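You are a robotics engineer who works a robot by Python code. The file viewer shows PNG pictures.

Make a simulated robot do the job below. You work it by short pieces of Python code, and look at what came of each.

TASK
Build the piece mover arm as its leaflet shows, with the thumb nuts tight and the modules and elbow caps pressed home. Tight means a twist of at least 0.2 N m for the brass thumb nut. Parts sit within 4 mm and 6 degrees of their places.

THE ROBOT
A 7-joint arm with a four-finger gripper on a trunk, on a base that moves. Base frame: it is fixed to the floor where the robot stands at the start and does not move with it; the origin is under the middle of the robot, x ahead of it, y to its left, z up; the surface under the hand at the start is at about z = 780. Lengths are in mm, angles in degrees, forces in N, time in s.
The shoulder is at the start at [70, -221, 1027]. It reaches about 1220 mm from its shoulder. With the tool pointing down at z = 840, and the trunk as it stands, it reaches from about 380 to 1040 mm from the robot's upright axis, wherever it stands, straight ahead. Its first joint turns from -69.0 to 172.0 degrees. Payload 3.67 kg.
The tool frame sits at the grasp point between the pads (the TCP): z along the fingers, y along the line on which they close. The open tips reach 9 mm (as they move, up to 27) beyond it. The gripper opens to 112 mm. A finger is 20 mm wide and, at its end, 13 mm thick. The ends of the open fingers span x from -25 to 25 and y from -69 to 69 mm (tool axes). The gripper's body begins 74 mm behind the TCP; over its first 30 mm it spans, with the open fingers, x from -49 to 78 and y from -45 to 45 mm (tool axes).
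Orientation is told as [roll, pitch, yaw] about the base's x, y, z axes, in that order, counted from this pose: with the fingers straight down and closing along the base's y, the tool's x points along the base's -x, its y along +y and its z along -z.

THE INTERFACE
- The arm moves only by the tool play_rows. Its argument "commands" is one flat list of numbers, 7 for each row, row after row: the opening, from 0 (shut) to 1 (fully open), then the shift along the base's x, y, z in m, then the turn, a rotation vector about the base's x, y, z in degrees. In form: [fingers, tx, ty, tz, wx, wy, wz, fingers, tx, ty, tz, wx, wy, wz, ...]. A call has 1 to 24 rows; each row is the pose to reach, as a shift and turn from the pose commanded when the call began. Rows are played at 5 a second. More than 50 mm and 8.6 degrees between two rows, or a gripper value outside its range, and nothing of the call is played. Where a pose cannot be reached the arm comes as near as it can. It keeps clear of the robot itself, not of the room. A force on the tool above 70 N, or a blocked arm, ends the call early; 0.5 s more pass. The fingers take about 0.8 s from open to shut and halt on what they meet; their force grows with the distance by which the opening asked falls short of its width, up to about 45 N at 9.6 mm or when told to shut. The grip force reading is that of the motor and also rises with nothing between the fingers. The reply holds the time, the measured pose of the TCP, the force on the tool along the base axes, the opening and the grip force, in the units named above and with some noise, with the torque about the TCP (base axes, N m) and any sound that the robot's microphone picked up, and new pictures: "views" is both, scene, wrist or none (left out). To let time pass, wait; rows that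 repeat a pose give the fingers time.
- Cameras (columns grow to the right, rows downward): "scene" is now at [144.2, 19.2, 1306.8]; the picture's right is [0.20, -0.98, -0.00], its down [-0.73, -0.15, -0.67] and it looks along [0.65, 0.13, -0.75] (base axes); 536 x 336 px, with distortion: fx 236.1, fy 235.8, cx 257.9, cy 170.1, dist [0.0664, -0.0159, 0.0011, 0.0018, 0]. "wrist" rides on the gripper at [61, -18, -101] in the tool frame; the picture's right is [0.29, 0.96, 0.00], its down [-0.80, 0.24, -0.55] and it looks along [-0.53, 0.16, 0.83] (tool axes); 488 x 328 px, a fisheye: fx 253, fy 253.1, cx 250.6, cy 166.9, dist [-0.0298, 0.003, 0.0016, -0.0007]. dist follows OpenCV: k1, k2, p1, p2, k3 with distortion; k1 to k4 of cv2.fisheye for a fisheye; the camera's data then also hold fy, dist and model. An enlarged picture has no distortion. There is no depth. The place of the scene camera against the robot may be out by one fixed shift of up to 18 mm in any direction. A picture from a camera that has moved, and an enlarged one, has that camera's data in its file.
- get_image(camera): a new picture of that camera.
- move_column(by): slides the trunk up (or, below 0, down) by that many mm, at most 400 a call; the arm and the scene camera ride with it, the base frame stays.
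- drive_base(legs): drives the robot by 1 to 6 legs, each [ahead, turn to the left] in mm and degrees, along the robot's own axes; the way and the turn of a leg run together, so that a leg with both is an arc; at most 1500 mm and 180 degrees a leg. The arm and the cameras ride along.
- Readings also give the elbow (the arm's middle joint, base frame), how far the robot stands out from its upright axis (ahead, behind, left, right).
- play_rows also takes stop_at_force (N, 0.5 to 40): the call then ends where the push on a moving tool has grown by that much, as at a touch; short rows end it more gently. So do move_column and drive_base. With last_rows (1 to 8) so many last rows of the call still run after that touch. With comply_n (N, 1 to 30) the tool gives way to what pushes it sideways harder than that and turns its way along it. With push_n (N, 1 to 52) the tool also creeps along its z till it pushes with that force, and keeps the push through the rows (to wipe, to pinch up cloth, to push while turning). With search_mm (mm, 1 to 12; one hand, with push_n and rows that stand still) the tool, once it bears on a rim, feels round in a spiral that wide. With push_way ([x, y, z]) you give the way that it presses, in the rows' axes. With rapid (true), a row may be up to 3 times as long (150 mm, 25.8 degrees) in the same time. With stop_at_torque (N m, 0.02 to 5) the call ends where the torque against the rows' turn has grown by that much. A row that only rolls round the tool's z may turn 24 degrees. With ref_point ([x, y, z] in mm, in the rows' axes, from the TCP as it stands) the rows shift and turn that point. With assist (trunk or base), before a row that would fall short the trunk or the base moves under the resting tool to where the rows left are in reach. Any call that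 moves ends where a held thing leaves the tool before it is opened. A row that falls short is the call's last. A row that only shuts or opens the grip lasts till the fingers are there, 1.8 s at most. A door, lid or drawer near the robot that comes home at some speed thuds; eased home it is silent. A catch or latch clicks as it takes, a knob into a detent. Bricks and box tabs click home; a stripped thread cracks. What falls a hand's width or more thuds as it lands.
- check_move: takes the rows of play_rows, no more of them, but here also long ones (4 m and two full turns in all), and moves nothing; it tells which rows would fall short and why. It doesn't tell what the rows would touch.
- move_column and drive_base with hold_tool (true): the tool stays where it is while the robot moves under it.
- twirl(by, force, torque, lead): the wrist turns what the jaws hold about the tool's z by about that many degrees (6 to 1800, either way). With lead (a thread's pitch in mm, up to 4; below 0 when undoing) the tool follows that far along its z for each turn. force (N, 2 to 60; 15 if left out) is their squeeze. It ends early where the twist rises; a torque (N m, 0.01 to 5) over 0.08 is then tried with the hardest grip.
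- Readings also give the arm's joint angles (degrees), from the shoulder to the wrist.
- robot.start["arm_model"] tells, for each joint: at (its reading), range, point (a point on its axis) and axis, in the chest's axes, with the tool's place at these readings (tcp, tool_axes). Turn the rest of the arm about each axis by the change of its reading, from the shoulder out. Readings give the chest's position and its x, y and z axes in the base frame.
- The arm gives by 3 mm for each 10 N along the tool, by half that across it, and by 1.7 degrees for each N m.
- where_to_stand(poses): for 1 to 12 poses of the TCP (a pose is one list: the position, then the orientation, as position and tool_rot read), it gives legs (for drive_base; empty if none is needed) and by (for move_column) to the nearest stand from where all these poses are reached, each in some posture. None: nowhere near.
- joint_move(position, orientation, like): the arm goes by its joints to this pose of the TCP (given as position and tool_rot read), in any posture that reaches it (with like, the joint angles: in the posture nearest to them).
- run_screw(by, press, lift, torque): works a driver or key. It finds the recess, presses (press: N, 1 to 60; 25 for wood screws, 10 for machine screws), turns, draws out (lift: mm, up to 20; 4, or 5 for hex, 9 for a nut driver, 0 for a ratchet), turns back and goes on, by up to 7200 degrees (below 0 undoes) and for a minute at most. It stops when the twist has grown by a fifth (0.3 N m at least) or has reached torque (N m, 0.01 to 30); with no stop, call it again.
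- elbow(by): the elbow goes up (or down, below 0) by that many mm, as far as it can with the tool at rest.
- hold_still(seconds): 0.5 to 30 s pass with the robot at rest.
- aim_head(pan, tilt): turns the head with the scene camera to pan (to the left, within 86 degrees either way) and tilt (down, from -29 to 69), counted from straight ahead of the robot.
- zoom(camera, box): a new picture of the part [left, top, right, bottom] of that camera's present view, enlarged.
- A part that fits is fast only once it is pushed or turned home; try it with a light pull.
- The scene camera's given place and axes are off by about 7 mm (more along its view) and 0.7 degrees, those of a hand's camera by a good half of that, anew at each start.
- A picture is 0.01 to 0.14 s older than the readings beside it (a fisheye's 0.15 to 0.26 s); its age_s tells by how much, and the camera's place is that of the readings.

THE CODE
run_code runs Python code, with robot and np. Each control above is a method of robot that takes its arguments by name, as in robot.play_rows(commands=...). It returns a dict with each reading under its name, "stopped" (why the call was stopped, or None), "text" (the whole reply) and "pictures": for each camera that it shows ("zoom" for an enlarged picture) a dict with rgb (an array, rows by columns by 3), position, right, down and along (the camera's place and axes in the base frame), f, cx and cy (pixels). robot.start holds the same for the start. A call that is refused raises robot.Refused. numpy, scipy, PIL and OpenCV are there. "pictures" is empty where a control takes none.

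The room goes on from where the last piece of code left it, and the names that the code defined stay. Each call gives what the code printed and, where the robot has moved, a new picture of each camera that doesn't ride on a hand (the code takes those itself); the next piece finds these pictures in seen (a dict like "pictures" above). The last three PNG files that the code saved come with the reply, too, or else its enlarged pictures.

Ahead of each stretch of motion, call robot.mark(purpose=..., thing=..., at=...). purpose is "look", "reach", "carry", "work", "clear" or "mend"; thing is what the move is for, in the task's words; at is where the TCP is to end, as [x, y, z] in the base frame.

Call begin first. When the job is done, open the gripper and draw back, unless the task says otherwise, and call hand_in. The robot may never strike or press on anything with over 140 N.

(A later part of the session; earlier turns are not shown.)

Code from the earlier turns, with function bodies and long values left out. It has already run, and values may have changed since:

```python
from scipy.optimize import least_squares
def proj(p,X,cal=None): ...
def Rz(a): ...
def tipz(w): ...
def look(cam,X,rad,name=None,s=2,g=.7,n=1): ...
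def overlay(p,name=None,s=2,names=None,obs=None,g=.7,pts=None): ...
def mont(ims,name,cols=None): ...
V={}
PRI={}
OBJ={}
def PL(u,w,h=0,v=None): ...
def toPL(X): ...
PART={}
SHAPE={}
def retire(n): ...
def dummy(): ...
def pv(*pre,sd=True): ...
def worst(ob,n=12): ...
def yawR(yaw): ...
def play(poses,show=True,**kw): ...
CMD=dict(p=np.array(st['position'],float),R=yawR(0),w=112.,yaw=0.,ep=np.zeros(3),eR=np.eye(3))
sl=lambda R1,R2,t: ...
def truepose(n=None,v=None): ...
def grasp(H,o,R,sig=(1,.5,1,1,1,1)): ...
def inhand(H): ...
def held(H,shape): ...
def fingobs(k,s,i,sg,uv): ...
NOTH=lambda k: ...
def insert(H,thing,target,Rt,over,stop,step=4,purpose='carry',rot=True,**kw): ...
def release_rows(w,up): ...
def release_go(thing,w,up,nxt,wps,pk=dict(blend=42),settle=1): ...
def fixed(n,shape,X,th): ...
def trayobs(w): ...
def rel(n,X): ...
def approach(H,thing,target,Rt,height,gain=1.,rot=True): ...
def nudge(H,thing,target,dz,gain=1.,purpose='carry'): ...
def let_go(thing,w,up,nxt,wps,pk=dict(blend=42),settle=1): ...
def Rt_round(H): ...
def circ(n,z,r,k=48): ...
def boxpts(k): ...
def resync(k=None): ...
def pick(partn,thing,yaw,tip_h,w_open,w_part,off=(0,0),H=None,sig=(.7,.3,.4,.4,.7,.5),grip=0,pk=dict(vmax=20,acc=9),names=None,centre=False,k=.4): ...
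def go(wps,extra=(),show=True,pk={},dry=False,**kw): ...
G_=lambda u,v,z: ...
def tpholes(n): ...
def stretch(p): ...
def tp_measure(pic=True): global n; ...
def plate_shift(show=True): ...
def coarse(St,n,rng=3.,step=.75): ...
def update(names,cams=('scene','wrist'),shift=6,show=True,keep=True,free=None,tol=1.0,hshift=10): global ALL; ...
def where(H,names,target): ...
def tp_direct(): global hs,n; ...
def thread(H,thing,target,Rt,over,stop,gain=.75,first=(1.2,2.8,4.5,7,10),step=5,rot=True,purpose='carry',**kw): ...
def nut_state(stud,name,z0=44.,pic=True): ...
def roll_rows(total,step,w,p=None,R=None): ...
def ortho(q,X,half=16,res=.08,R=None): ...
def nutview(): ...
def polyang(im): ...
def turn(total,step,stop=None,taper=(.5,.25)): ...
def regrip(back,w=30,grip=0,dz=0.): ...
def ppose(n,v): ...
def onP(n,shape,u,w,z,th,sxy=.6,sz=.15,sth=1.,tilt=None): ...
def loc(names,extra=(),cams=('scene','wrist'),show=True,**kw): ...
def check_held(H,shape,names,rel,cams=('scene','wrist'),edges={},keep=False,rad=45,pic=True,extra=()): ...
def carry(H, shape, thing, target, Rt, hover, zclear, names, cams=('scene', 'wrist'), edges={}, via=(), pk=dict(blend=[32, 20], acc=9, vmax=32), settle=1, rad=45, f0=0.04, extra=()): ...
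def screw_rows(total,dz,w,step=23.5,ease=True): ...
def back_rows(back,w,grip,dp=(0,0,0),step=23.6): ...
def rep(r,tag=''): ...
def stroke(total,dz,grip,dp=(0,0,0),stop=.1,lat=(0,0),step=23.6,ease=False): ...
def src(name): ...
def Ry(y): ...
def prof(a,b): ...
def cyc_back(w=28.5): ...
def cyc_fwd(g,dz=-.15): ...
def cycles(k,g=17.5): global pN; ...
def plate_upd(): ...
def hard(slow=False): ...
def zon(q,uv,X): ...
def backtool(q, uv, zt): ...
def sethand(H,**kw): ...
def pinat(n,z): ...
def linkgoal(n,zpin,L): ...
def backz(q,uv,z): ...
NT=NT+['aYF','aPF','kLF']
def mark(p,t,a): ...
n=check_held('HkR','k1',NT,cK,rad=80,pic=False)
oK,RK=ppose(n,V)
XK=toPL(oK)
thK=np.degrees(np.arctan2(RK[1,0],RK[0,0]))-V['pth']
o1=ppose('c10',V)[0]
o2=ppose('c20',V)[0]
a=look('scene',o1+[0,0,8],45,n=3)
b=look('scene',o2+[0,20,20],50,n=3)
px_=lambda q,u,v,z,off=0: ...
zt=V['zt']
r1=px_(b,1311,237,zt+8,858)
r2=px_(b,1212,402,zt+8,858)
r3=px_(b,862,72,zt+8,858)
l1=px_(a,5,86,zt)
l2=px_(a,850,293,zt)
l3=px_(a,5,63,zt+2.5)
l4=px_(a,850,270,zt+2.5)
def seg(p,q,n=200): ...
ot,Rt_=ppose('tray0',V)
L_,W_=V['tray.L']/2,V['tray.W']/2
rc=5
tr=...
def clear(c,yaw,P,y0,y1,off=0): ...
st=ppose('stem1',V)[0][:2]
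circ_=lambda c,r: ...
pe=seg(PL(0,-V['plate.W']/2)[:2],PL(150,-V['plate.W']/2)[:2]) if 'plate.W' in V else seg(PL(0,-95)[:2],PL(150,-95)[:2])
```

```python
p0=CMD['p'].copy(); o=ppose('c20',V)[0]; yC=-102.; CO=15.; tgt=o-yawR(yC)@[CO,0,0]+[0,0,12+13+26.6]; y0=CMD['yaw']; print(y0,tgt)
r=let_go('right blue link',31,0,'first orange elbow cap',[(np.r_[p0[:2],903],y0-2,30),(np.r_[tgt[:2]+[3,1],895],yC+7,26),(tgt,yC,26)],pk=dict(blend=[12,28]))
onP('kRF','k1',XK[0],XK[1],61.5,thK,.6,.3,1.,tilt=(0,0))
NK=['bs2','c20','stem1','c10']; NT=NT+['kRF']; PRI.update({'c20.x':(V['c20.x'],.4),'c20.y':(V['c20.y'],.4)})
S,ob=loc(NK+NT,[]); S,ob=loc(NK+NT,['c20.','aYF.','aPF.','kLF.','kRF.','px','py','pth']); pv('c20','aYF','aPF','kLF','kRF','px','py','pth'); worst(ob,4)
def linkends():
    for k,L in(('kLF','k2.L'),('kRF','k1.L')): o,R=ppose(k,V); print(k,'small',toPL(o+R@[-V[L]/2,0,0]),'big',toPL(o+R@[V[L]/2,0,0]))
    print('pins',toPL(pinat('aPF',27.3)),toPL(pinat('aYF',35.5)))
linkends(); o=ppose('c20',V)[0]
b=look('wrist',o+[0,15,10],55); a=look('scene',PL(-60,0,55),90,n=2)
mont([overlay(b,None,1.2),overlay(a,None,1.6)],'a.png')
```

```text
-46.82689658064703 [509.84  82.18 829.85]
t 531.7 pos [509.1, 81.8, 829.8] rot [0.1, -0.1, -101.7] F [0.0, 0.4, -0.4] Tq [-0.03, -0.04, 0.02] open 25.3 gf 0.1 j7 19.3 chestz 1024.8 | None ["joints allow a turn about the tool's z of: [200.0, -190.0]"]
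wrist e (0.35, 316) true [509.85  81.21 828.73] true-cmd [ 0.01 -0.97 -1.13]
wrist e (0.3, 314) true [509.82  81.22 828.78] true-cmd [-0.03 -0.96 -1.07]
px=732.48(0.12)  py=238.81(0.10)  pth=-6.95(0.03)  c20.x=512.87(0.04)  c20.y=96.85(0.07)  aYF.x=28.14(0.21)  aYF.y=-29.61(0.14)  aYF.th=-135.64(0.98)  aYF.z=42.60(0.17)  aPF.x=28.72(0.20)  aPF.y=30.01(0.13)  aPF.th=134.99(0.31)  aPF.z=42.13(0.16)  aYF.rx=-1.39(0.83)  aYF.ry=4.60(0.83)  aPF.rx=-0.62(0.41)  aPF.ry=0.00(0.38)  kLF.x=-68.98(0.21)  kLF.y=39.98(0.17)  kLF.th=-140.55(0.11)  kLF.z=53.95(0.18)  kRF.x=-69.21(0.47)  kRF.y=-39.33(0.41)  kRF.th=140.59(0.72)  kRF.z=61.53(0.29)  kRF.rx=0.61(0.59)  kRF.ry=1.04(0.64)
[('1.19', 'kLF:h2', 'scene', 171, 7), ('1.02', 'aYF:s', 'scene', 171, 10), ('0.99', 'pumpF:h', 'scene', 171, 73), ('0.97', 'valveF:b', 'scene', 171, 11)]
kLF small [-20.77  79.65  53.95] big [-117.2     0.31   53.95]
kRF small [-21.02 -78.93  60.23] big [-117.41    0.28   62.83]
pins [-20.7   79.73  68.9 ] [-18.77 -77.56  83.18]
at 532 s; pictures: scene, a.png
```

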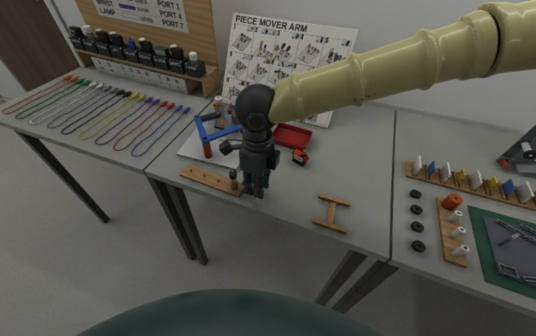

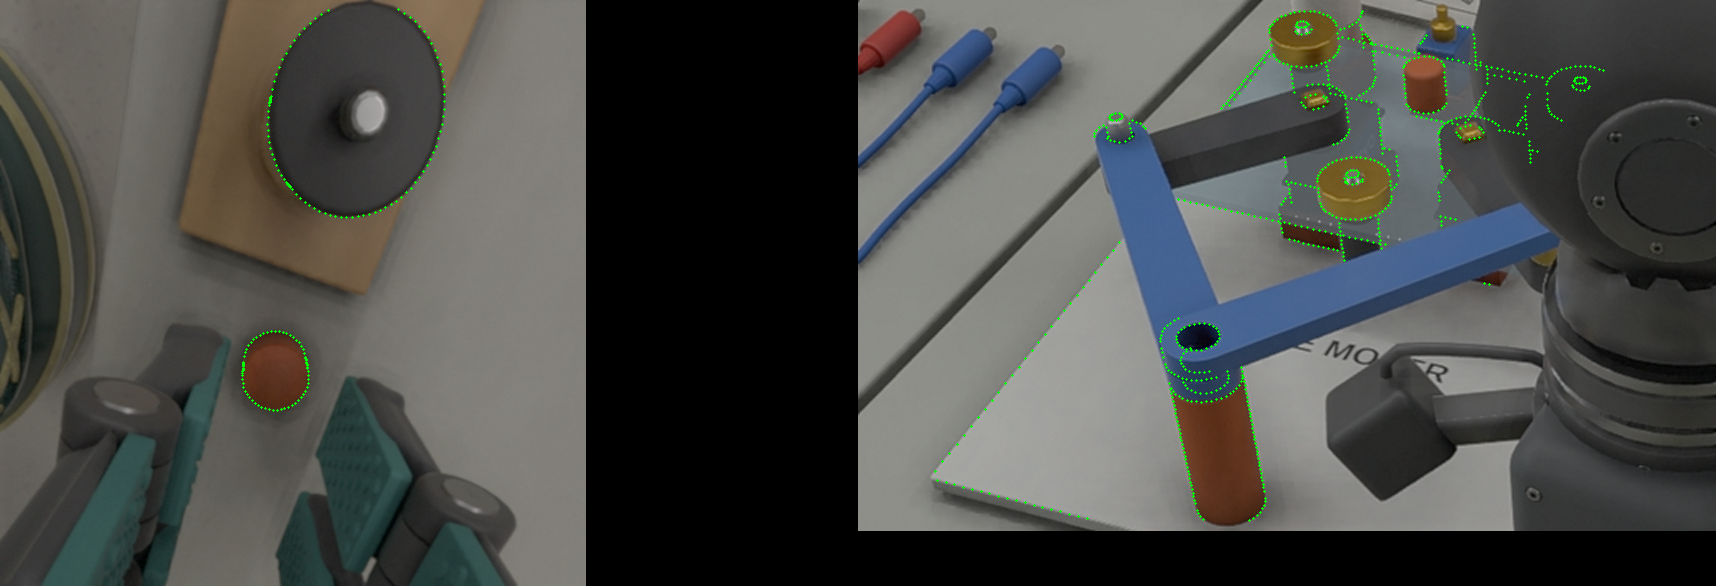

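```python
onP('aYF','armY',27.95,-29.7,42.15,-135.1,.25,.3,1,tilt=(1.2,-.6)); V.update({'kRF.rx':0.,'kRF.ry':0.,'kRF.z':61.5})
V['c20.th']=yC+180
r=pick('c20','first orange elbow cap',yC,4.0,24,15,off=(-CO,0),H='Hc1',sig=(.6,.25,.5,1,1.5,.01),names=['c20','stem1'],grip=10,pk=dict(vmax=10,acc=6),k=.6)
pL=pinat('aPF',27.3); RtC=Rz(yC+180)
if 11<r['opening']<18:
    n=carry('Hc1','cap','first orange elbow cap',pL,RtC,5,903,NT,rad=30,f0=.0,pk=dict(blend=[22,14],acc=7,vmax=30))
```

```text
open 15.7 gf 22.4 F [-0.9, 0.9, 0.1] None
in hand [15.1   0.89 29.87] true-cmd [-0.91  0.06 -0.36]
t 539.0 pos [716.6, 306.5, 891.9] rot [0.2, 0.2, -102.0] F [-0.5, 1.0, 0.1] Tq [-0.01, -0.01, 0.0] open 15.7 gf 22.2 j7 -2.7 chestz 1024.5 | None ["joints allow a turn about the tool's z of: [190.0, -170.0]"]
e (0.71, 656) true [717.1  306.51 890.2 ] part-target (plate axes) [-1.59  0.79  4.56] tilt [ 0.29 -1.56 57.28] yaw 84.91
  in hand [15.19 -0.19 29.57  0.45  1.47 -0.  ]
  true-cmd (plate axes) [-1.43  0.66 -0.75]
at 539 s; pictures: scene, a.png
```

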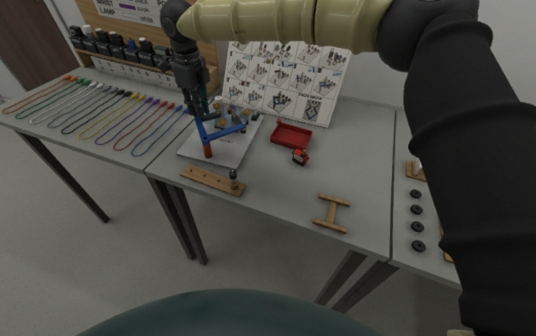

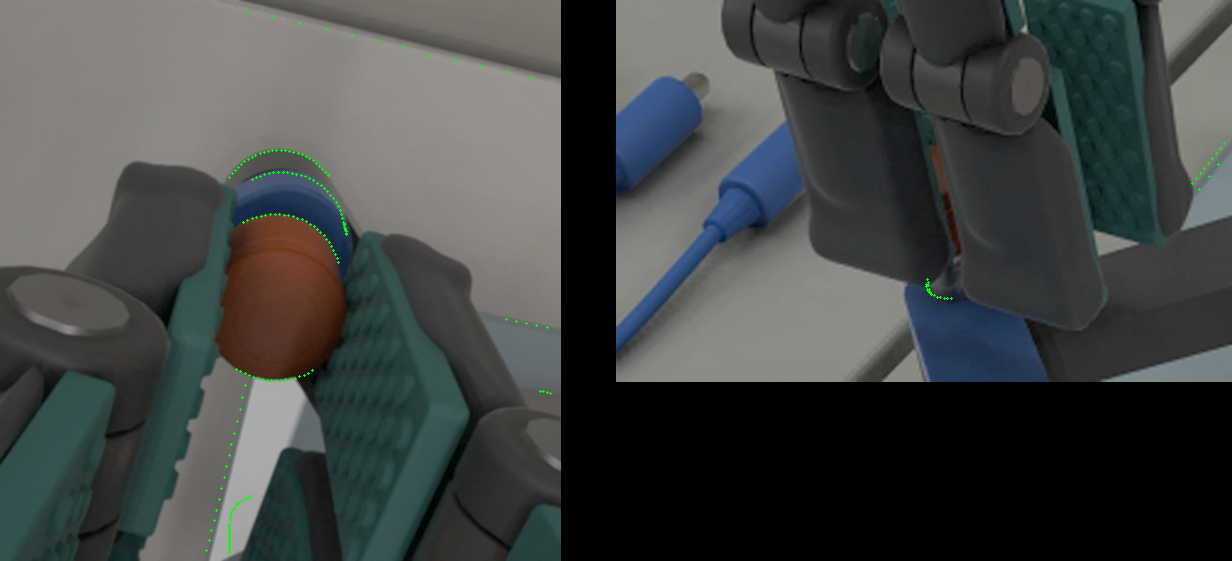

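```python
sethand('Hc1',i3=0.,i4=0.)
n=check_held('Hc1','cap',NT,pL,rad=30,pic=False)
hL=pL.copy(); hL[2]=V['zp']+61.7
r=thread('Hc1','first orange elbow cap',hL,RtC,1.5,6,gain=.8,first=(1.2,2.6,4.2,6,8),step=2.5,rot=False); print([l for l in r['text'].split('\n') if 'heard' in l])
n=check_held('Hc1','cap',NT,hL,rad=30)
```

```text
e (0.68, 631) true [717.1  306.51 890.11] part-target (plate axes) [-1.7   0.87  5.04] tilt [-0.03 -0.03 57.3 ] yaw 84.96
  in hand [15.29 -0.3  29.    0.01  0.01 -0.  ]
t 540.7 pos [718.1, 305.2, 878.7] rot [0.2, 0.3, -102.0] F [-2.2, 1.4, 2.3] Tq [0.03, -0.01, 0.02] open 15.7 gf 22.2 j7 -2.6 chestz 1024.6 | None ["joints allow a turn about the tool's z of: [190.0, -170.0]", 'heard: snap']
['heard: snap']
e (0.67, 634) true [718.8  305.41 878.7 ] part-target (plate axes) [0.24 0.01 1.07] tilt [ 0.03 -0.04 57.3 ] yaw 84.58
  in hand [15.32 -0.25 28.74  0.01  0.02 -0.  ]
at 541 s; pictures: scene, z.png, a.png
```

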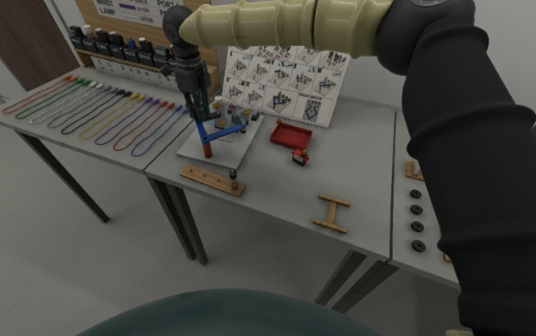

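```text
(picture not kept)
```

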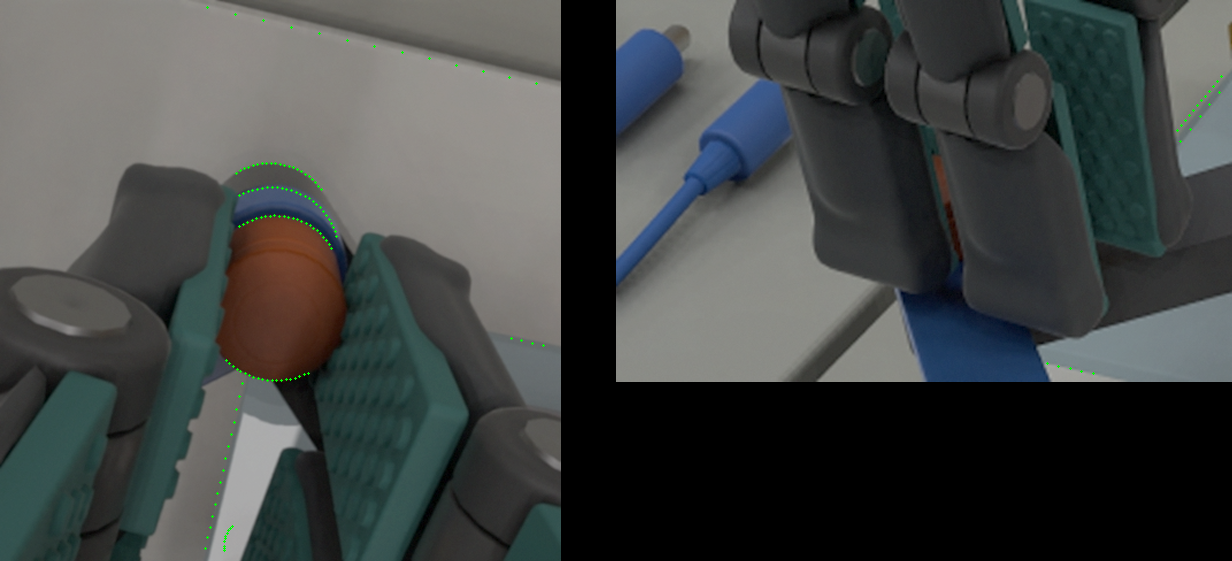

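```python
mark('work','first orange elbow cap',CMD['p']-[0,0,1.5]); p0=CMD['p'].copy(); dl=np.array([-.5,.3,0])
r=play([(p0+dl*t-[0,0,z],CMD['R'],CMD['w']) for t,z in((.6,2.),(1,4.),(1,5.5))],stop_at_force=14); print([l for l in r['text'].split('\n') if 'heard' in l])
n=check_held('Hc1','cap',NT,hL,rad=30,extra=['aPF.r'])
```

```text
t 541.5 pos [716.8, 307.0, 878.6] rot [0.1, 0.6, -102.1] F [0.0, 3.3, 15.8] Tq [0.27, -0.05, 0.01] open 15.7 gf 22.4 j7 -2.5 chestz 1025.2 | None ["joints allow a turn about the tool's z of: [190.0, -170.0]"]
[]
e (0.65, 740) true [718.19 305.51 878.38] part-target (plate axes) [-0.32 -0.09  0.14] tilt [ 0.01 -0.44 57.3 ] yaw 84.73
  in hand [14.99 -0.13 29.47  0.01  0.   -0.  ]
at 542 s; pictures: scene, a.png
```

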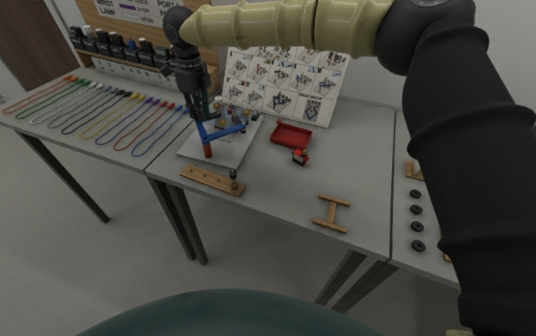

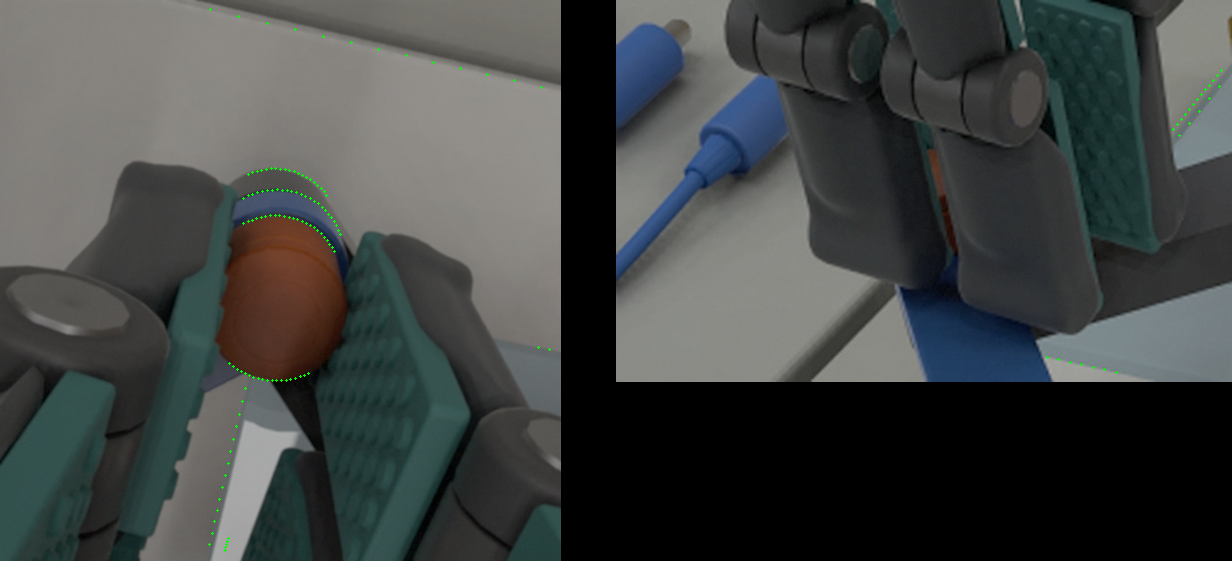

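```python
def release_to(thing,unload,w,nxt,wps,pk):
    mark('clear',thing,CMD['p']+[0,0,unload]); p0=CMD['p'].copy(); R=CMD['R']
    r=play([(p0+[0,0,unload*.85],R,CMD['w']),(p0+[0,0,unload],R,w)],show=False)
    for k in list(PART):
        if PART[k].get('held'): retire(k)
    if r['stopped']: print(r['text']); return r
    mark('reach',nxt,wps[-1][0]); return go(wps,extra=[None],pk=pk)
p0=CMD['p'].copy(); o=ppose('c10',V)[0]; yC=-76.; CO=-15.5; tgt=o-yawR(yC)@[CO,0,0]+[.8,0,24.5+7+26.6]; y0=CMD['yaw']; print(y0,tgt)
r=release_to('first orange elbow cap',5.5,24,'second orange elbow cap',[(np.r_[p0[:2],905],y0+1,24),(np.r_[tgt[:2]+[-2,4],893],yC-3,23),(tgt,yC,23)],dict(blend=[12,26]))
X=toPL(pL); onP('cLF','cap',X[0],X[1],61.8,0,.6,.4)
NK=['bs2','stem1','c10','tray0']; NT=NT+['cLF']; PRI.update({'c10.x':(V['c10.x'],.5),'c10.y':(V['c10.y'],.5)})
S,ob=loc(NK+NT,[]); S,ob=loc(NK+NT,['c10.','aYF.','aPF.','kLF.','kRF.','cLF.','px','py','pth']); pv('c10','aYF','aPF','cLF','px','py','pth'); worst(ob,4)
linkends(); o=ppose('c10',V)[0]; G,Rg=truepose(); print('cap in tool',Rg.T@(o-G))
b=look('wrist',o+[0,5,10],55); a=look('scene',PL(-60,0,55),90,n=2)
mont([overlay(b,None,1.2),overlay(a,None,1.6)],'a.png')
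```

```text
-102.0 [837.08  82.37 836.35]
t 545.9 pos [836.7, 81.2, 835.8] rot [0.0, -0.1, -76.0] F [-0.8, 0.3, 0.4] Tq [-0.02, -0.03, 0.03] open 24.0 gf 0.0 j7 -43.5 chestz 1025.2 | None ["joints allow a turn about the tool's z of: [240.0, -130.0]"]
wrist e (0.21, 66) true [836.65  81.54 836.3 ] true-cmd [-0.43 -0.83 -0.05]
wrist e (0.49, 365) true [835.47  80.7  834.19] true-cmd [-1.61 -1.66 -2.16]
px=732.12(0.10)  py=238.76(0.07)  pth=-6.92(0.02)  c10.x=839.29(0.08)  c10.y=67.08(0.10)  aYF.x=28.09(0.20)  aYF.y=-29.55(0.12)  aYF.th=-135.14(0.09)  aYF.z=42.51(0.16)  aPF.x=28.83(0.20)  aPF.y=29.88(0.14)  aPF.th=135.90(1.43)  aPF.z=42.16(0.17)  aYF.rx=1.80(0.20)  aYF.ry=0.30(0.21)  aPF.rx=-0.24(0.58)  aPF.ry=0.36(0.55)  cLF.x=-20.95(0.35)  cLF.y=79.19(0.25)  cLF.z=61.45(0.29)
[('0.99', 'pumpF:h', 'scene', 178, 73), ('0.99', 'd2F:b', 'wrist', 178, 27), ('0.94', 'valveF:b', 'scene', 178, 18), ('0.91', 'sR:b', 'scene', 178, 22)]
kLF small [-20.82  79.72  54.1 ] big [-116.44   -0.59   54.1 ]
kRF small [-20.61 -79.28  61.16] big [-116.46    0.63   62.1 ]
pins [-21.2   78.63  69.57] [-21.27 -79.96  76.7 ]
cap in tool [-13.98   0.45  55.98]
at 546 s; pictures: scene, a.png
```

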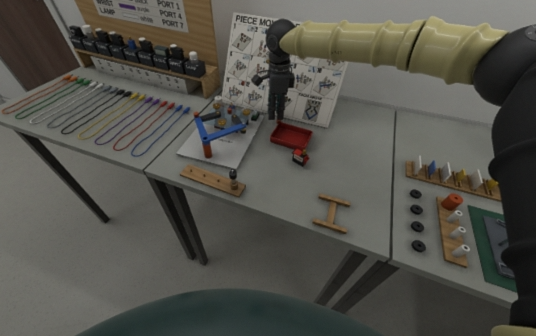

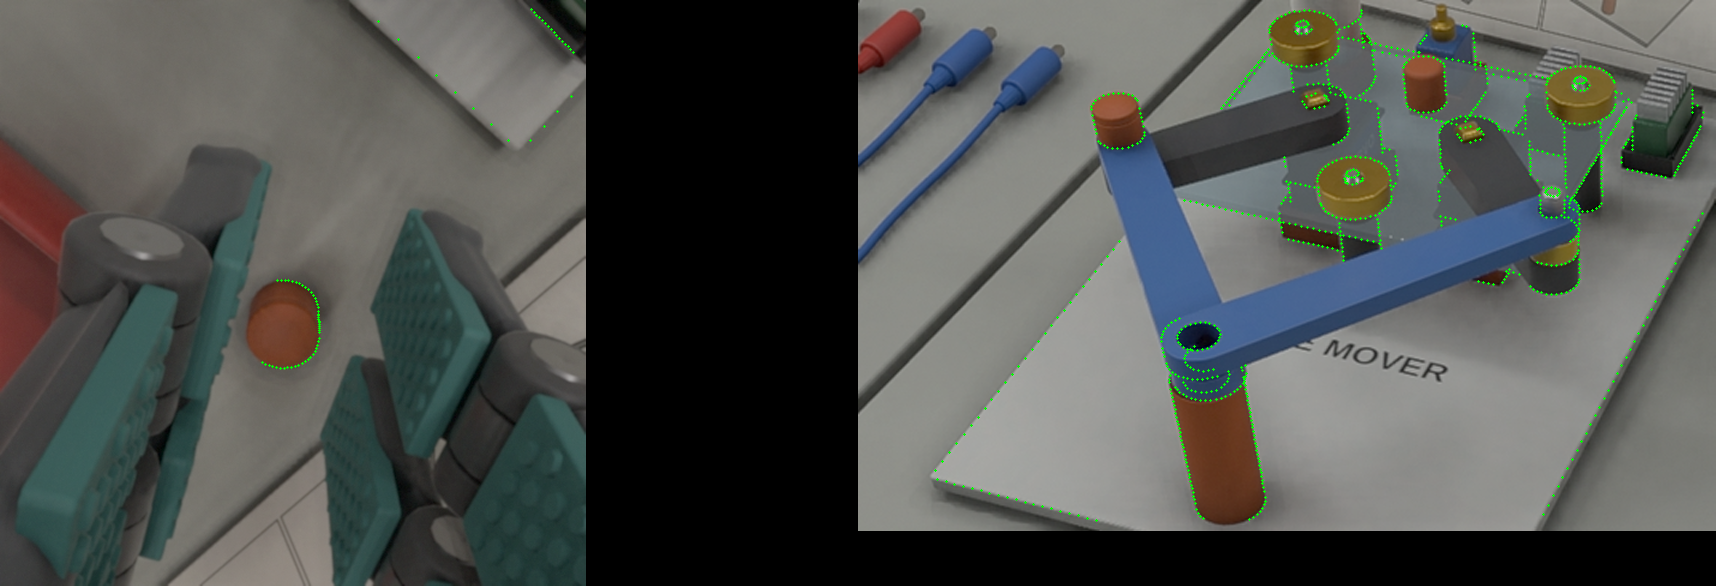

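```python
def pick2(partn,thing,yaw,G,w_open,grip,k=.6,stop=6,fr=(.1,.28,.5,.72,.9,1)):
    resync(k); p0=CMD['p'].copy(); R0_=CMD['R']; Rt=yawR(yaw); mark('reach',thing,G)
    rows=[(np.r_[p0[:2]+(G-p0)[:2]*min(1,(i+1)/2),p0[2]+(G-p0)[2]*f],sl(R0_,Rt,min(1,(i+1)/2)),w_open) for i,f in enumerate(fr)]
    r=play(rows,show=False,stop_at_force=stop); CMD['yaw']=yaw; rep(r,'down')
    if r['stopped']: return r
    r=play([(CMD['p'],CMD['R'],grip)],show=False); rep(r,'grip'); print('gf',r['gripper_force']); return r
G=o-yawR(yC)@[-15.5,0,0]+[.6,.2,3.8+26.3]
r=pick2('c10','second orange elbow cap',yC,G,22.5,10,k=.5)
if not r['stopped']:
    retire('c10'); loc(['bs2','tray0']+NT); Gt,Rg=truepose(); Ho=Rg.T@(o-Gt); print('in hand',Ho); Ho[1]=0
    grasp('Hc2',Ho,np.diag([1.,-1,-1]),(.6,.25,.7,.05,.05,.01)); resync(.25)
    a=look('wrist',o+[0,0,6],35); mont([overlay(a,None,1.2)],'a.png')
```

```text
down t 547.5 pos [838.6, 82.6, 810.6] F [1.0, 0.5, -0.4] Tq [0.0, 0.02, -0.03] open 22.4 j7 -43.4 elbz 1118.4 None []
grip t 548.1 pos [838.8, 82.4, 810.4] F [-0.1, 0.4, -0.4] Tq [0.01, 0.0, 0.03] open 16.0 j7 -43.4 elbz 1118.4 None []
gf 27.2
wrist e (0.37, 144) true [837.92  80.98 809.65] true-cmd [ 1.78 -1.34  1.3 ]
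in hand [-13.78  -1.96  31.42]
at 548 s; pictures: scene, a.png
```

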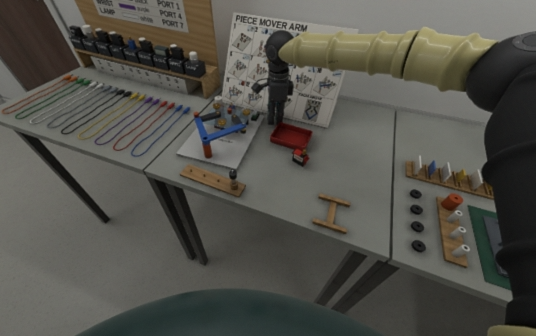

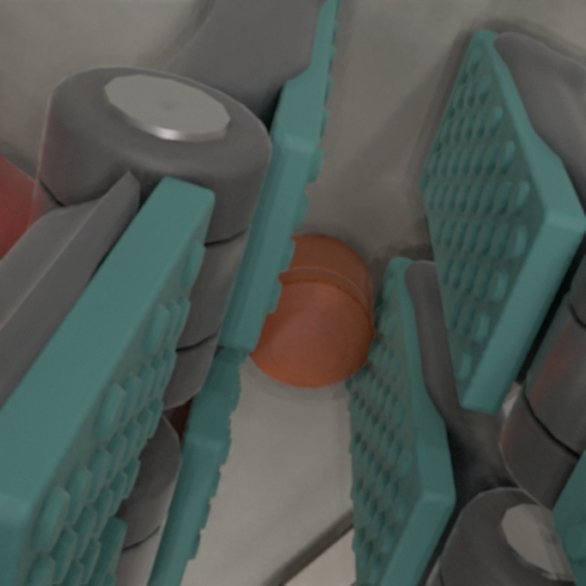

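```python
p0=CMD['p'].copy(); R=CMD['R']; mark('reach','second orange elbow cap',p0-[0,0,3])
r=play([(p0,R,19.5),(p0-[0,0,3.2],R,19.5),(p0-[0,0,3.2],R,11)],show=False); rep(r); print('gf',r['gripper_force'])
loc(['bs2','tray0']+NT); Gt,Rg=truepose(); Ho=Rg.T@(o-Gt); print('in hand',Ho); Ho[1]=0
grasp('Hc2',Ho,np.diag([1.,-1,-1]),(.6,.25,.7,.05,.05,.01)); resync(.25)
pR=pinat('aYF',35.5); RtC=yawR(-70)@np.diag([1.,-1,-1]); print(toPL(pR))
if 13<r['opening']<18 and not r['stopped']:
    n=carry('Hc2','cap','second orange elbow cap',pR,RtC,5,906,NT,rad=30,f0=.0,pk=dict(blend=[30,10],acc=6,vmax=26))
```

```text
t 549.3 pos [836.9, 82.4, 808.3] F [0.3, 0.2, 3.0] Tq [-0.01, -0.04, 0.05] open 16.0 j7 -43.3 elbz 1117.5 None []
gf 18.3
wrist e (0.51, 157) true [837.7   82.04 805.41] true-cmd [ 1.11  0.05 -0.07]
in hand [-14.77  -2.02  27.23]
[-21.27 -79.96  76.7 ]
t 553.8 pos [698.5, 177.7, 898.0] rot [0.1, 0.2, -70.1] F [0.3, 0.2, -0.4] Tq [-0.02, 0.02, -0.02] open 16.0 gf 18.4 j7 -32.1 chestz 1025.4 | None ["joints allow a turn about the tool's z of: [230.0, -140.0]"]
e (0.53, 652) true [696.87 176.39 899.7 ] part-target (plate axes) [0.1  0.53 7.52] tilt [ 0.09 -0.13 57.3 ] yaw 116.66
  in hand [-14.77  -0.31  28.25   0.01  -0.     0.  ]
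  true-cmd (plate axes) [0.48 0.63 3.58]
at 554 s; pictures: scene, a.png
```

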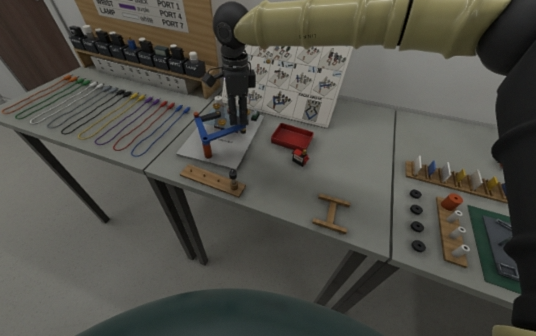

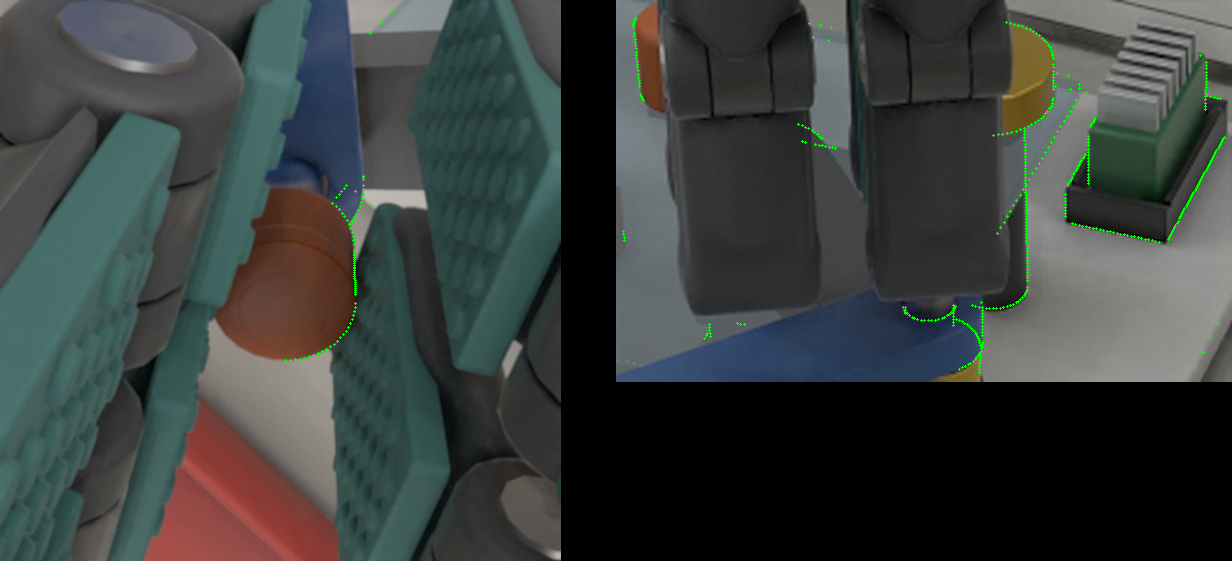

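```python
hR=pR.copy(); hR[2]=V['zp']+69.0
r=thread('Hc2','second orange elbow cap',hR,RtC,1.5,7,gain=.8,first=(1.5,3.5,5.5,7.5,9.5),step=2.5,rot=False); print([l for l in r['text'].split('\n') if 'heard' in l])
n=check_held('Hc2','cap',NT,hR,rad=30)
```

```text
t 555.9 pos [697.4, 177.1, 885.8] rot [0.2, 0.2, -70.1] F [0.0, 1.0, 1.9] Tq [0.0, 0.0, 0.05] open 16.0 gf 18.4 j7 -31.9 chestz 1025.4 | stopped in row 8: the force on the tool changed by as much as was asked; the commanded pose now lies on the row's line, as far along as the tool got ["joints allow a turn about the tool's z of: [230.0, -140.0]", 'heard: snap', "stopped in row 8: the force on the tool changed by as much as was asked; the commanded pose now lies on the row's line, as far along as the tool got"]
['heard: snap']
e (0.59, 720) true [696.45 176.05 886.55] part-target (plate axes) [-0.4   0.31  2.23] tilt [ 0.1  -0.21 57.3 ] yaw 116.72
  in hand [-14.6   -0.36  28.07  -0.01   0.     0.  ]
at 556 s; pictures: scene, a.png
```

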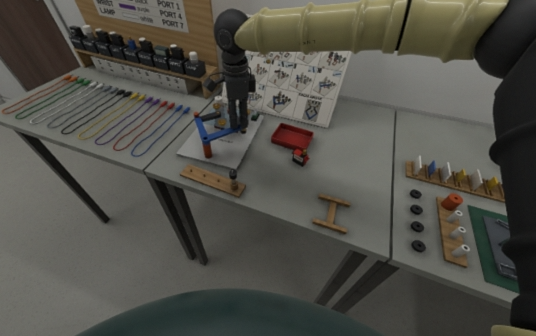

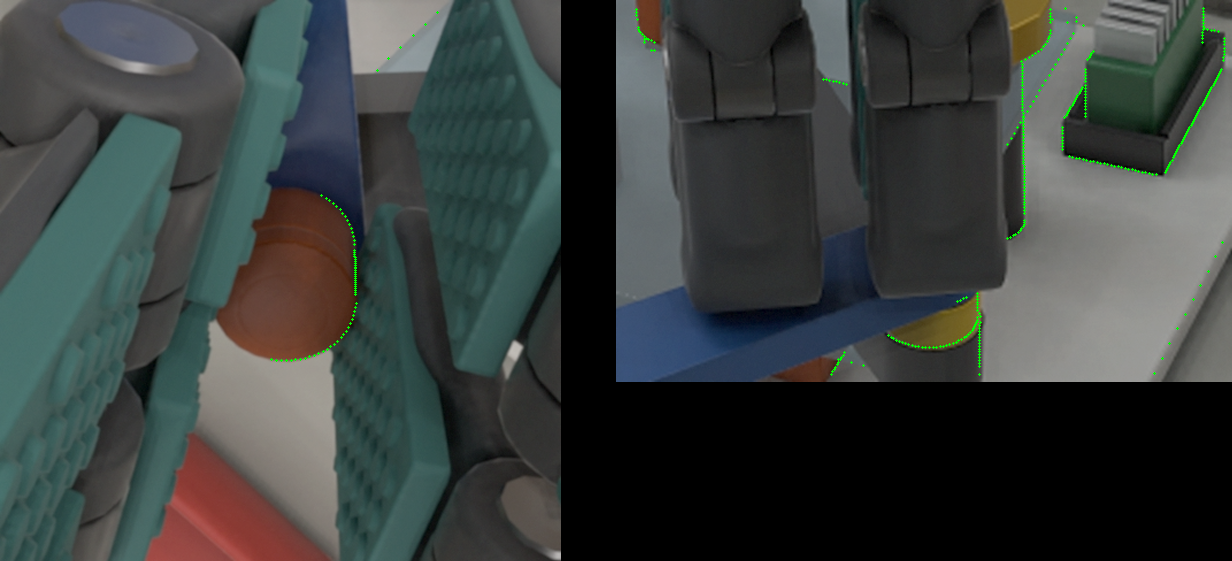

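```python
mark('work','second orange elbow cap',CMD['p']-[0,0,2]); p0=CMD['p'].copy()
r=play([(p0-[0,0,z],CMD['R'],CMD['w']) for z in(2.5,5,7)],stop_at_force=15); print([l for l in r['text'].split('\n') if 'heard' in l])
n=check_held('Hc2','cap',NT,hR,rad=30)
```

```text
t 556.9 pos [696.9, 174.9, 885.3] rot [0.1, -0.1, -70.2] F [-3.2, -1.6, 14.9] Tq [-0.22, -0.02, -0.06] open 16.0 gf 18.7 j7 -31.8 chestz 1025.1 | None ["joints allow a turn about the tool's z of: [230.0, -140.0]"]
[]
e (0.53, 624) true [696.46 174.97 885.84] part-target (plate axes) [-0.32 -0.67  1.99] tilt [-0.12 -0.04 57.3 ] yaw 116.69
  in hand [-14.37  -0.42  27.67  -0.01   0.01   0.  ]
at 557 s; pictures: scene, a.png
```

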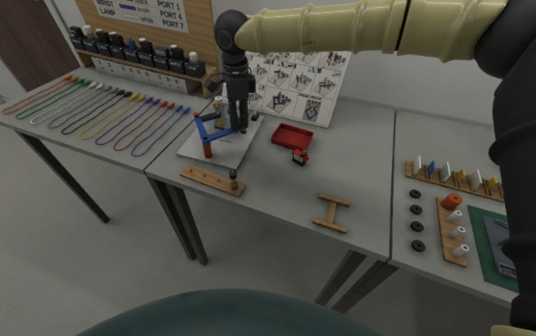

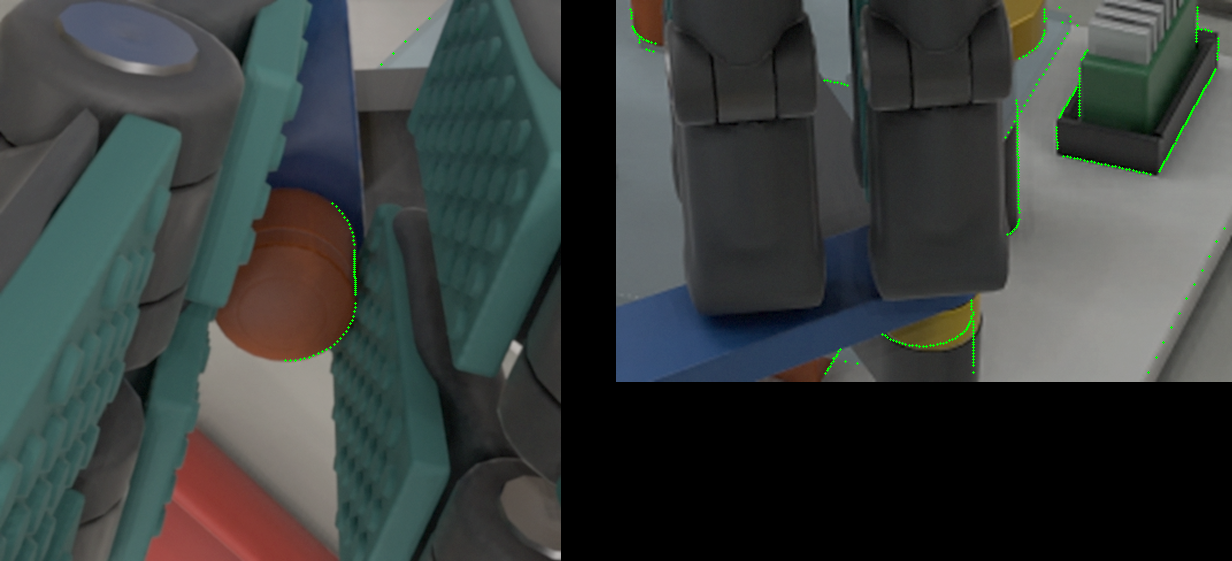

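```python
p0=CMD['p'].copy(); o=ppose('stem1',V)[0]; yS=-68.; tgt=o+[0,0,59+8+26.8]; y0=CMD['yaw']; print(y0,tgt)
r=release_to('second orange elbow cap',6.5,24,'stem',[(np.r_[p0[:2],908],y0,25),(np.r_[tgt[:2]+[2,0],903],yS,30),(tgt,yS,30)],dict(blend=[12,18]))
X=toPL(pR); onP('cRF','cap',X[0],X[1],70.3,0,.5,1.)
NK=['bs2','stem1']; NT=NT+['cRF']; PRI.update({'stem1.x':(V['stem1.x'],.6),'stem1.y':(V['stem1.y'],.6)})
S,ob=loc(NK+NT,[]); S,ob=loc(NK+NT,['stem1.','aYF.','aPF.','kLF.','kRF.','cLF.','cRF.','px','py','pth']); pv('stem1','aYF','aPF','cLF','cRF','px','py','pth'); worst(ob,4)
linkends(); o=ppose('stem1',V)[0]; G,Rg=truepose(); print('stem in tool',Rg.T@(o-G))
b=look('wrist',o+[0,5,45],45); a=look('scene',PL(-60,0,55),90,n=2)
mont([overlay(b,None,1.2),overlay(a,None,1.6)],'a.png')
```

```text
-70.0 [515.52 145.38 880.1 ]
t 560.6 pos [514.8, 144.9, 879.5] rot [0.3, 0.0, -67.6] F [-0.5, -0.7, -0.1] Tq [0.0, 0.01, -0.03] open 29.1 gf 0.0 j7 -14.3 chestz 1025.8 | None ["joints allow a turn about the tool's z of: [230.0, -160.0]"]
wrist e (0.44, 736) true [516.29 145.6  878.48] true-cmd [ 0.77  0.22 -1.62]
wrist e (0.4, 849) true [515.92 145.54 878.51] true-cmd [ 0.4   0.16 -1.59]
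px=731.91(0.18)  py=238.86(0.09)  pth=-6.94(0.04)  stem1.x=515.18(0.12)  stem1.y=145.30(0.14)  aYF.x=28.50(0.22)  aYF.y=-29.48(0.07)  aYF.th=-134.88(0.10)  aYF.z=43.59(0.11)  aPF.x=28.83(0.20)  aPF.y=29.88(0.14)  aPF.th=135.90(1.43)  aPF.z=42.16(0.17)  aYF.rx=3.09(0.25)  aYF.ry=-0.49(0.24)  aPF.rx=-0.24(0.58)  aPF.ry=0.36(0.55)  cLF.x=-20.86(0.35)  cLF.y=79.57(0.25)  cLF.z=61.64(0.29)  cRF.x=-21.73(0.44)  cRF.y=-80.65(0.07)  cRF.z=69.43(0.24)
[('1.00', 'bs2:t', 'scene', 186, 17), ('0.96', 'bs2:s', 'scene', 186, 8), ('0.95', 'nR:h', 'wrist', 186, 8), ('0.91', 'kRF:h1', 'wrist', 186, 4)]
kLF small [-20.93  79.54  54.1 ] big [-116.67   -0.63   54.1 ]
kRF small [-19.16 -78.09  61.22] big [-116.77   -0.34   62.37]
pins [-21.2   78.63  69.57] [-21.11 -80.84  75.94]
stem in tool [-0.09 -1.02 92.21]
at 561 s; pictures: scene, a.png
```

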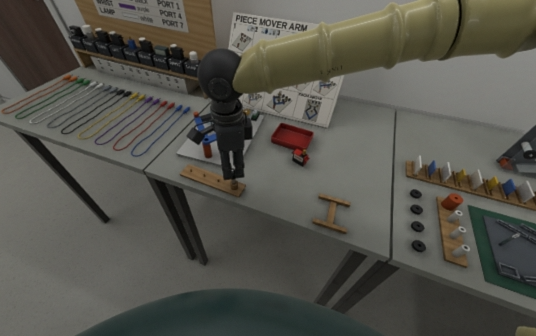

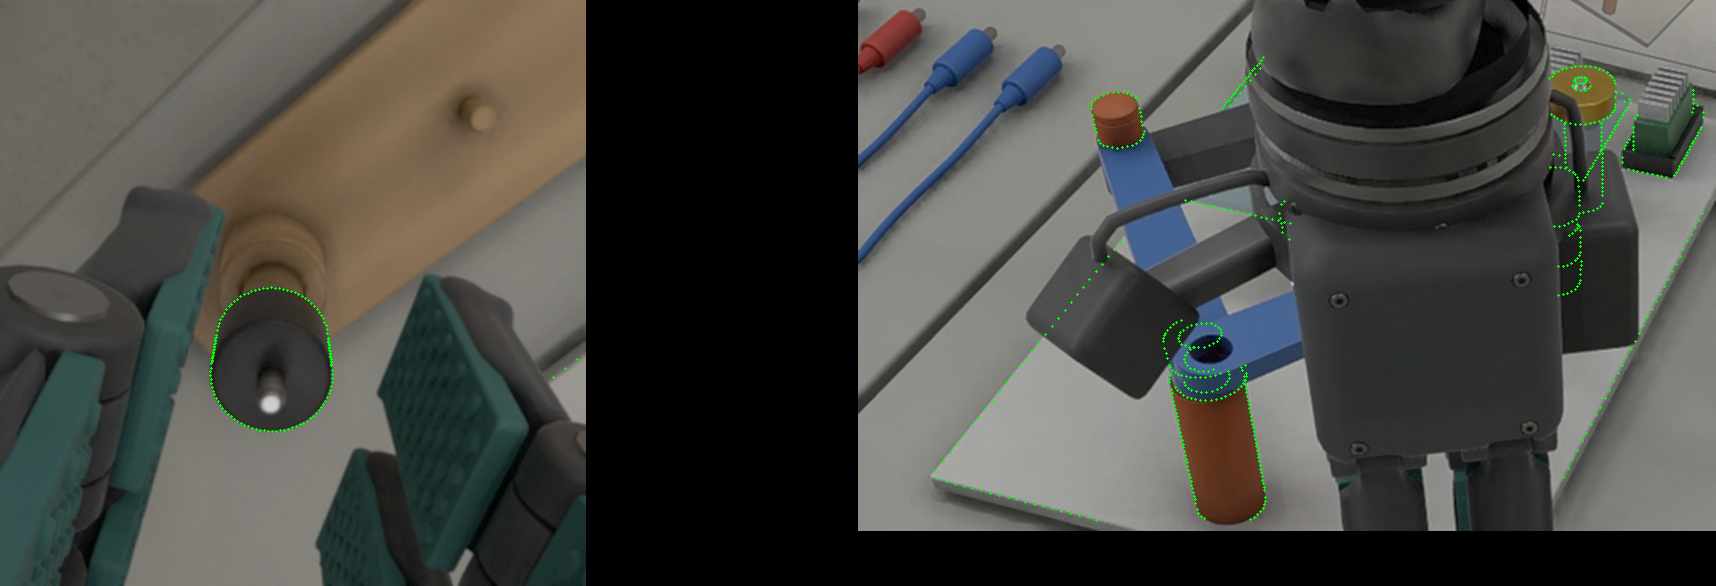

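```python
Q=PL(V['post.u'],V['post.v'],62)
a=look('scene',Q,22,n=3); b=look('wrist',Q,35,n=3); c=look('wrist',pR,35,n=3)
mont([overlay(q,None,1.1,g=.55) for q in(a,b,c) if q is not None],'a.png'); print([q is not None for q in(a,b,c)])
```

```text
[True, True, True]
at 561 s; pictures: a.png
```

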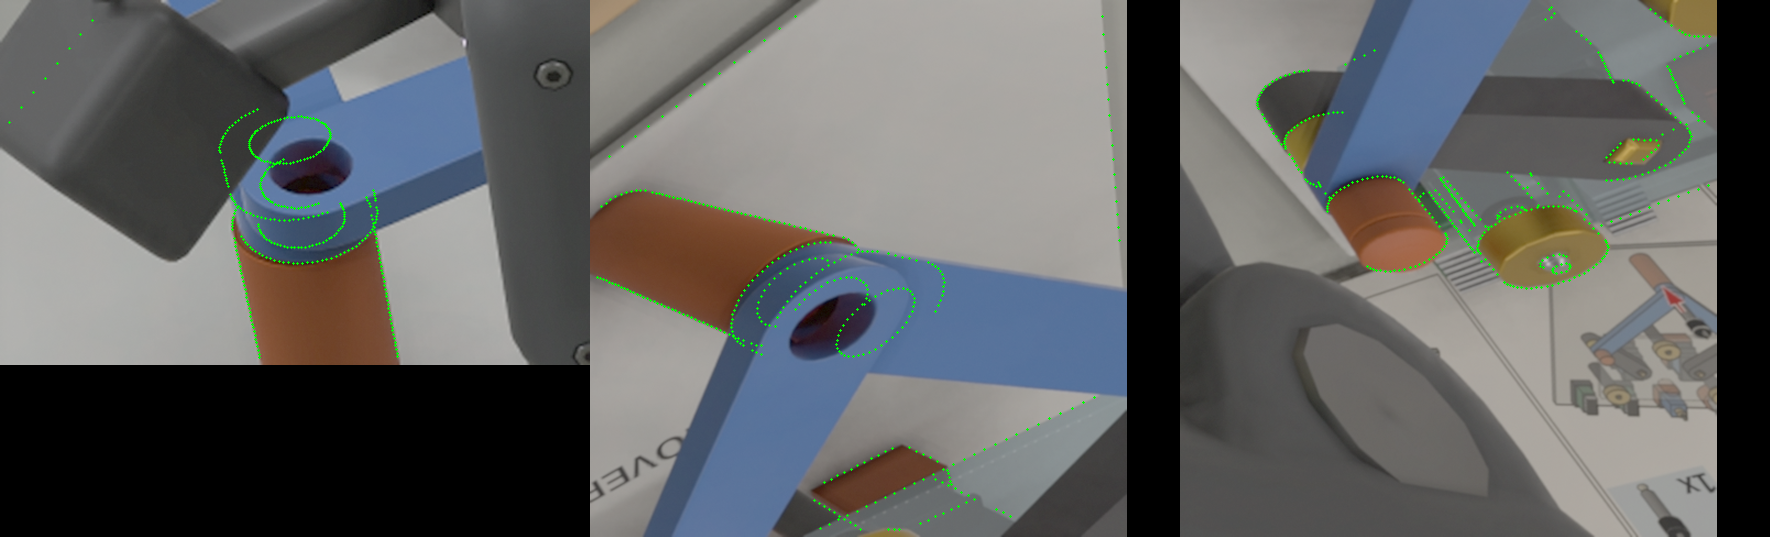

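```python
def tri2(qs,uvs,X0):
    f=lambda X:np.concatenate([proj(q,X[None])[0]-uv for q,uv in zip(qs,uvs)]); s_=least_squares(f,X0); return s_.x,np.abs(s_.fun).max()
sc=lambda u,v,k=1.1:(np.array([u,v],float)+.5)/k-.5
Hh,e=tri2([a,b],[sc(311,166),sc(833-590,326)],Q+[0,0,7]); print('upper hole top',toPL(Hh),e)
Pp=PL(-21.5,-80.3,0); d=(Hh-Pp)[:2]; print(np.hypot(*d)); cX=toPL(np.r_[Hh[:2]-d/np.hypot(*d)*62.4,0]); th=np.degrees(np.arctan2(d[1],d[0]))-V['pth']
onP('kRF','k1',cX[0],cX[1],61.5,th,.8,.4,1.,tilt=(0,0))
x=[V['aYF.'+k] for k in('x','y','z','th','rx','ry')]; onP('aYF','armY',28.2,-29.8,43,-135,.3,1.,1,tilt=(2,-1.5))
S,ob=loc(NK+NT,['aYF.','kLF.','kRF.','cRF.','px','py','pth']); pv('aYF','cRF','kLF','kRF','px','py','pth'); worst(ob,4); linkends()
a=look('scene',Q,22,n=3); b=look('wrist',Q,35,n=3); c=look('wrist',PL(3,-55,55),48,n=3)
mont([overlay(q,None,1.1,g=.55) for q in(a,b,c) if q is not None],'a.png')
```

```text
upper hole top [-115.89   -2.64   65.13] 0.5485314192832504
122.23587629280978
wrist e (0.4, 836) true [515.98 145.53 878.51] true-cmd [ 0.46  0.15 -1.59]
px=731.99(0.06)  py=238.85(0.06)  pth=-6.94(0.02)  aYF.x=28.28(0.25)  aYF.y=-29.56(0.08)  aYF.th=-134.97(0.10)  aYF.z=43.69(0.13)  aYF.rx=3.14(0.28)  aYF.ry=-0.45(0.26)  kLF.x=-68.83(0.37)  kLF.y=39.43(0.42)  kLF.th=-140.05(0.48)  kLF.z=54.12(0.19)  kRF.x=-68.00(0.33)  kRF.y=-42.04(0.21)  kRF.th=139.73(0.20)  kRF.z=61.87(0.30)  kRF.rx=3.56(0.42)  kRF.ry=-3.48(0.39)  cRF.x=-21.74(0.45)  cRF.y=-80.73(0.08)  cRF.z=69.40(0.24)
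[('0.96', 'aYF:e1', 'scene', 186, 3), ('0.95', 'bs2:s', 'scene', 186, 7), ('0.94', 'nF:h', 'wrist', 186, 8), ('0.91', 'bs2:t', 'scene', 186, 16)]
kLF small [-20.96  79.52  54.12] big [-116.7    -0.66   54.12]
kRF small [-20.41 -82.39  62.26] big [-115.59   -1.7    61.49]
pins [-21.2   78.63  69.57] [-21.39 -80.87  76.04]
at 561 s; pictures: a.png
```

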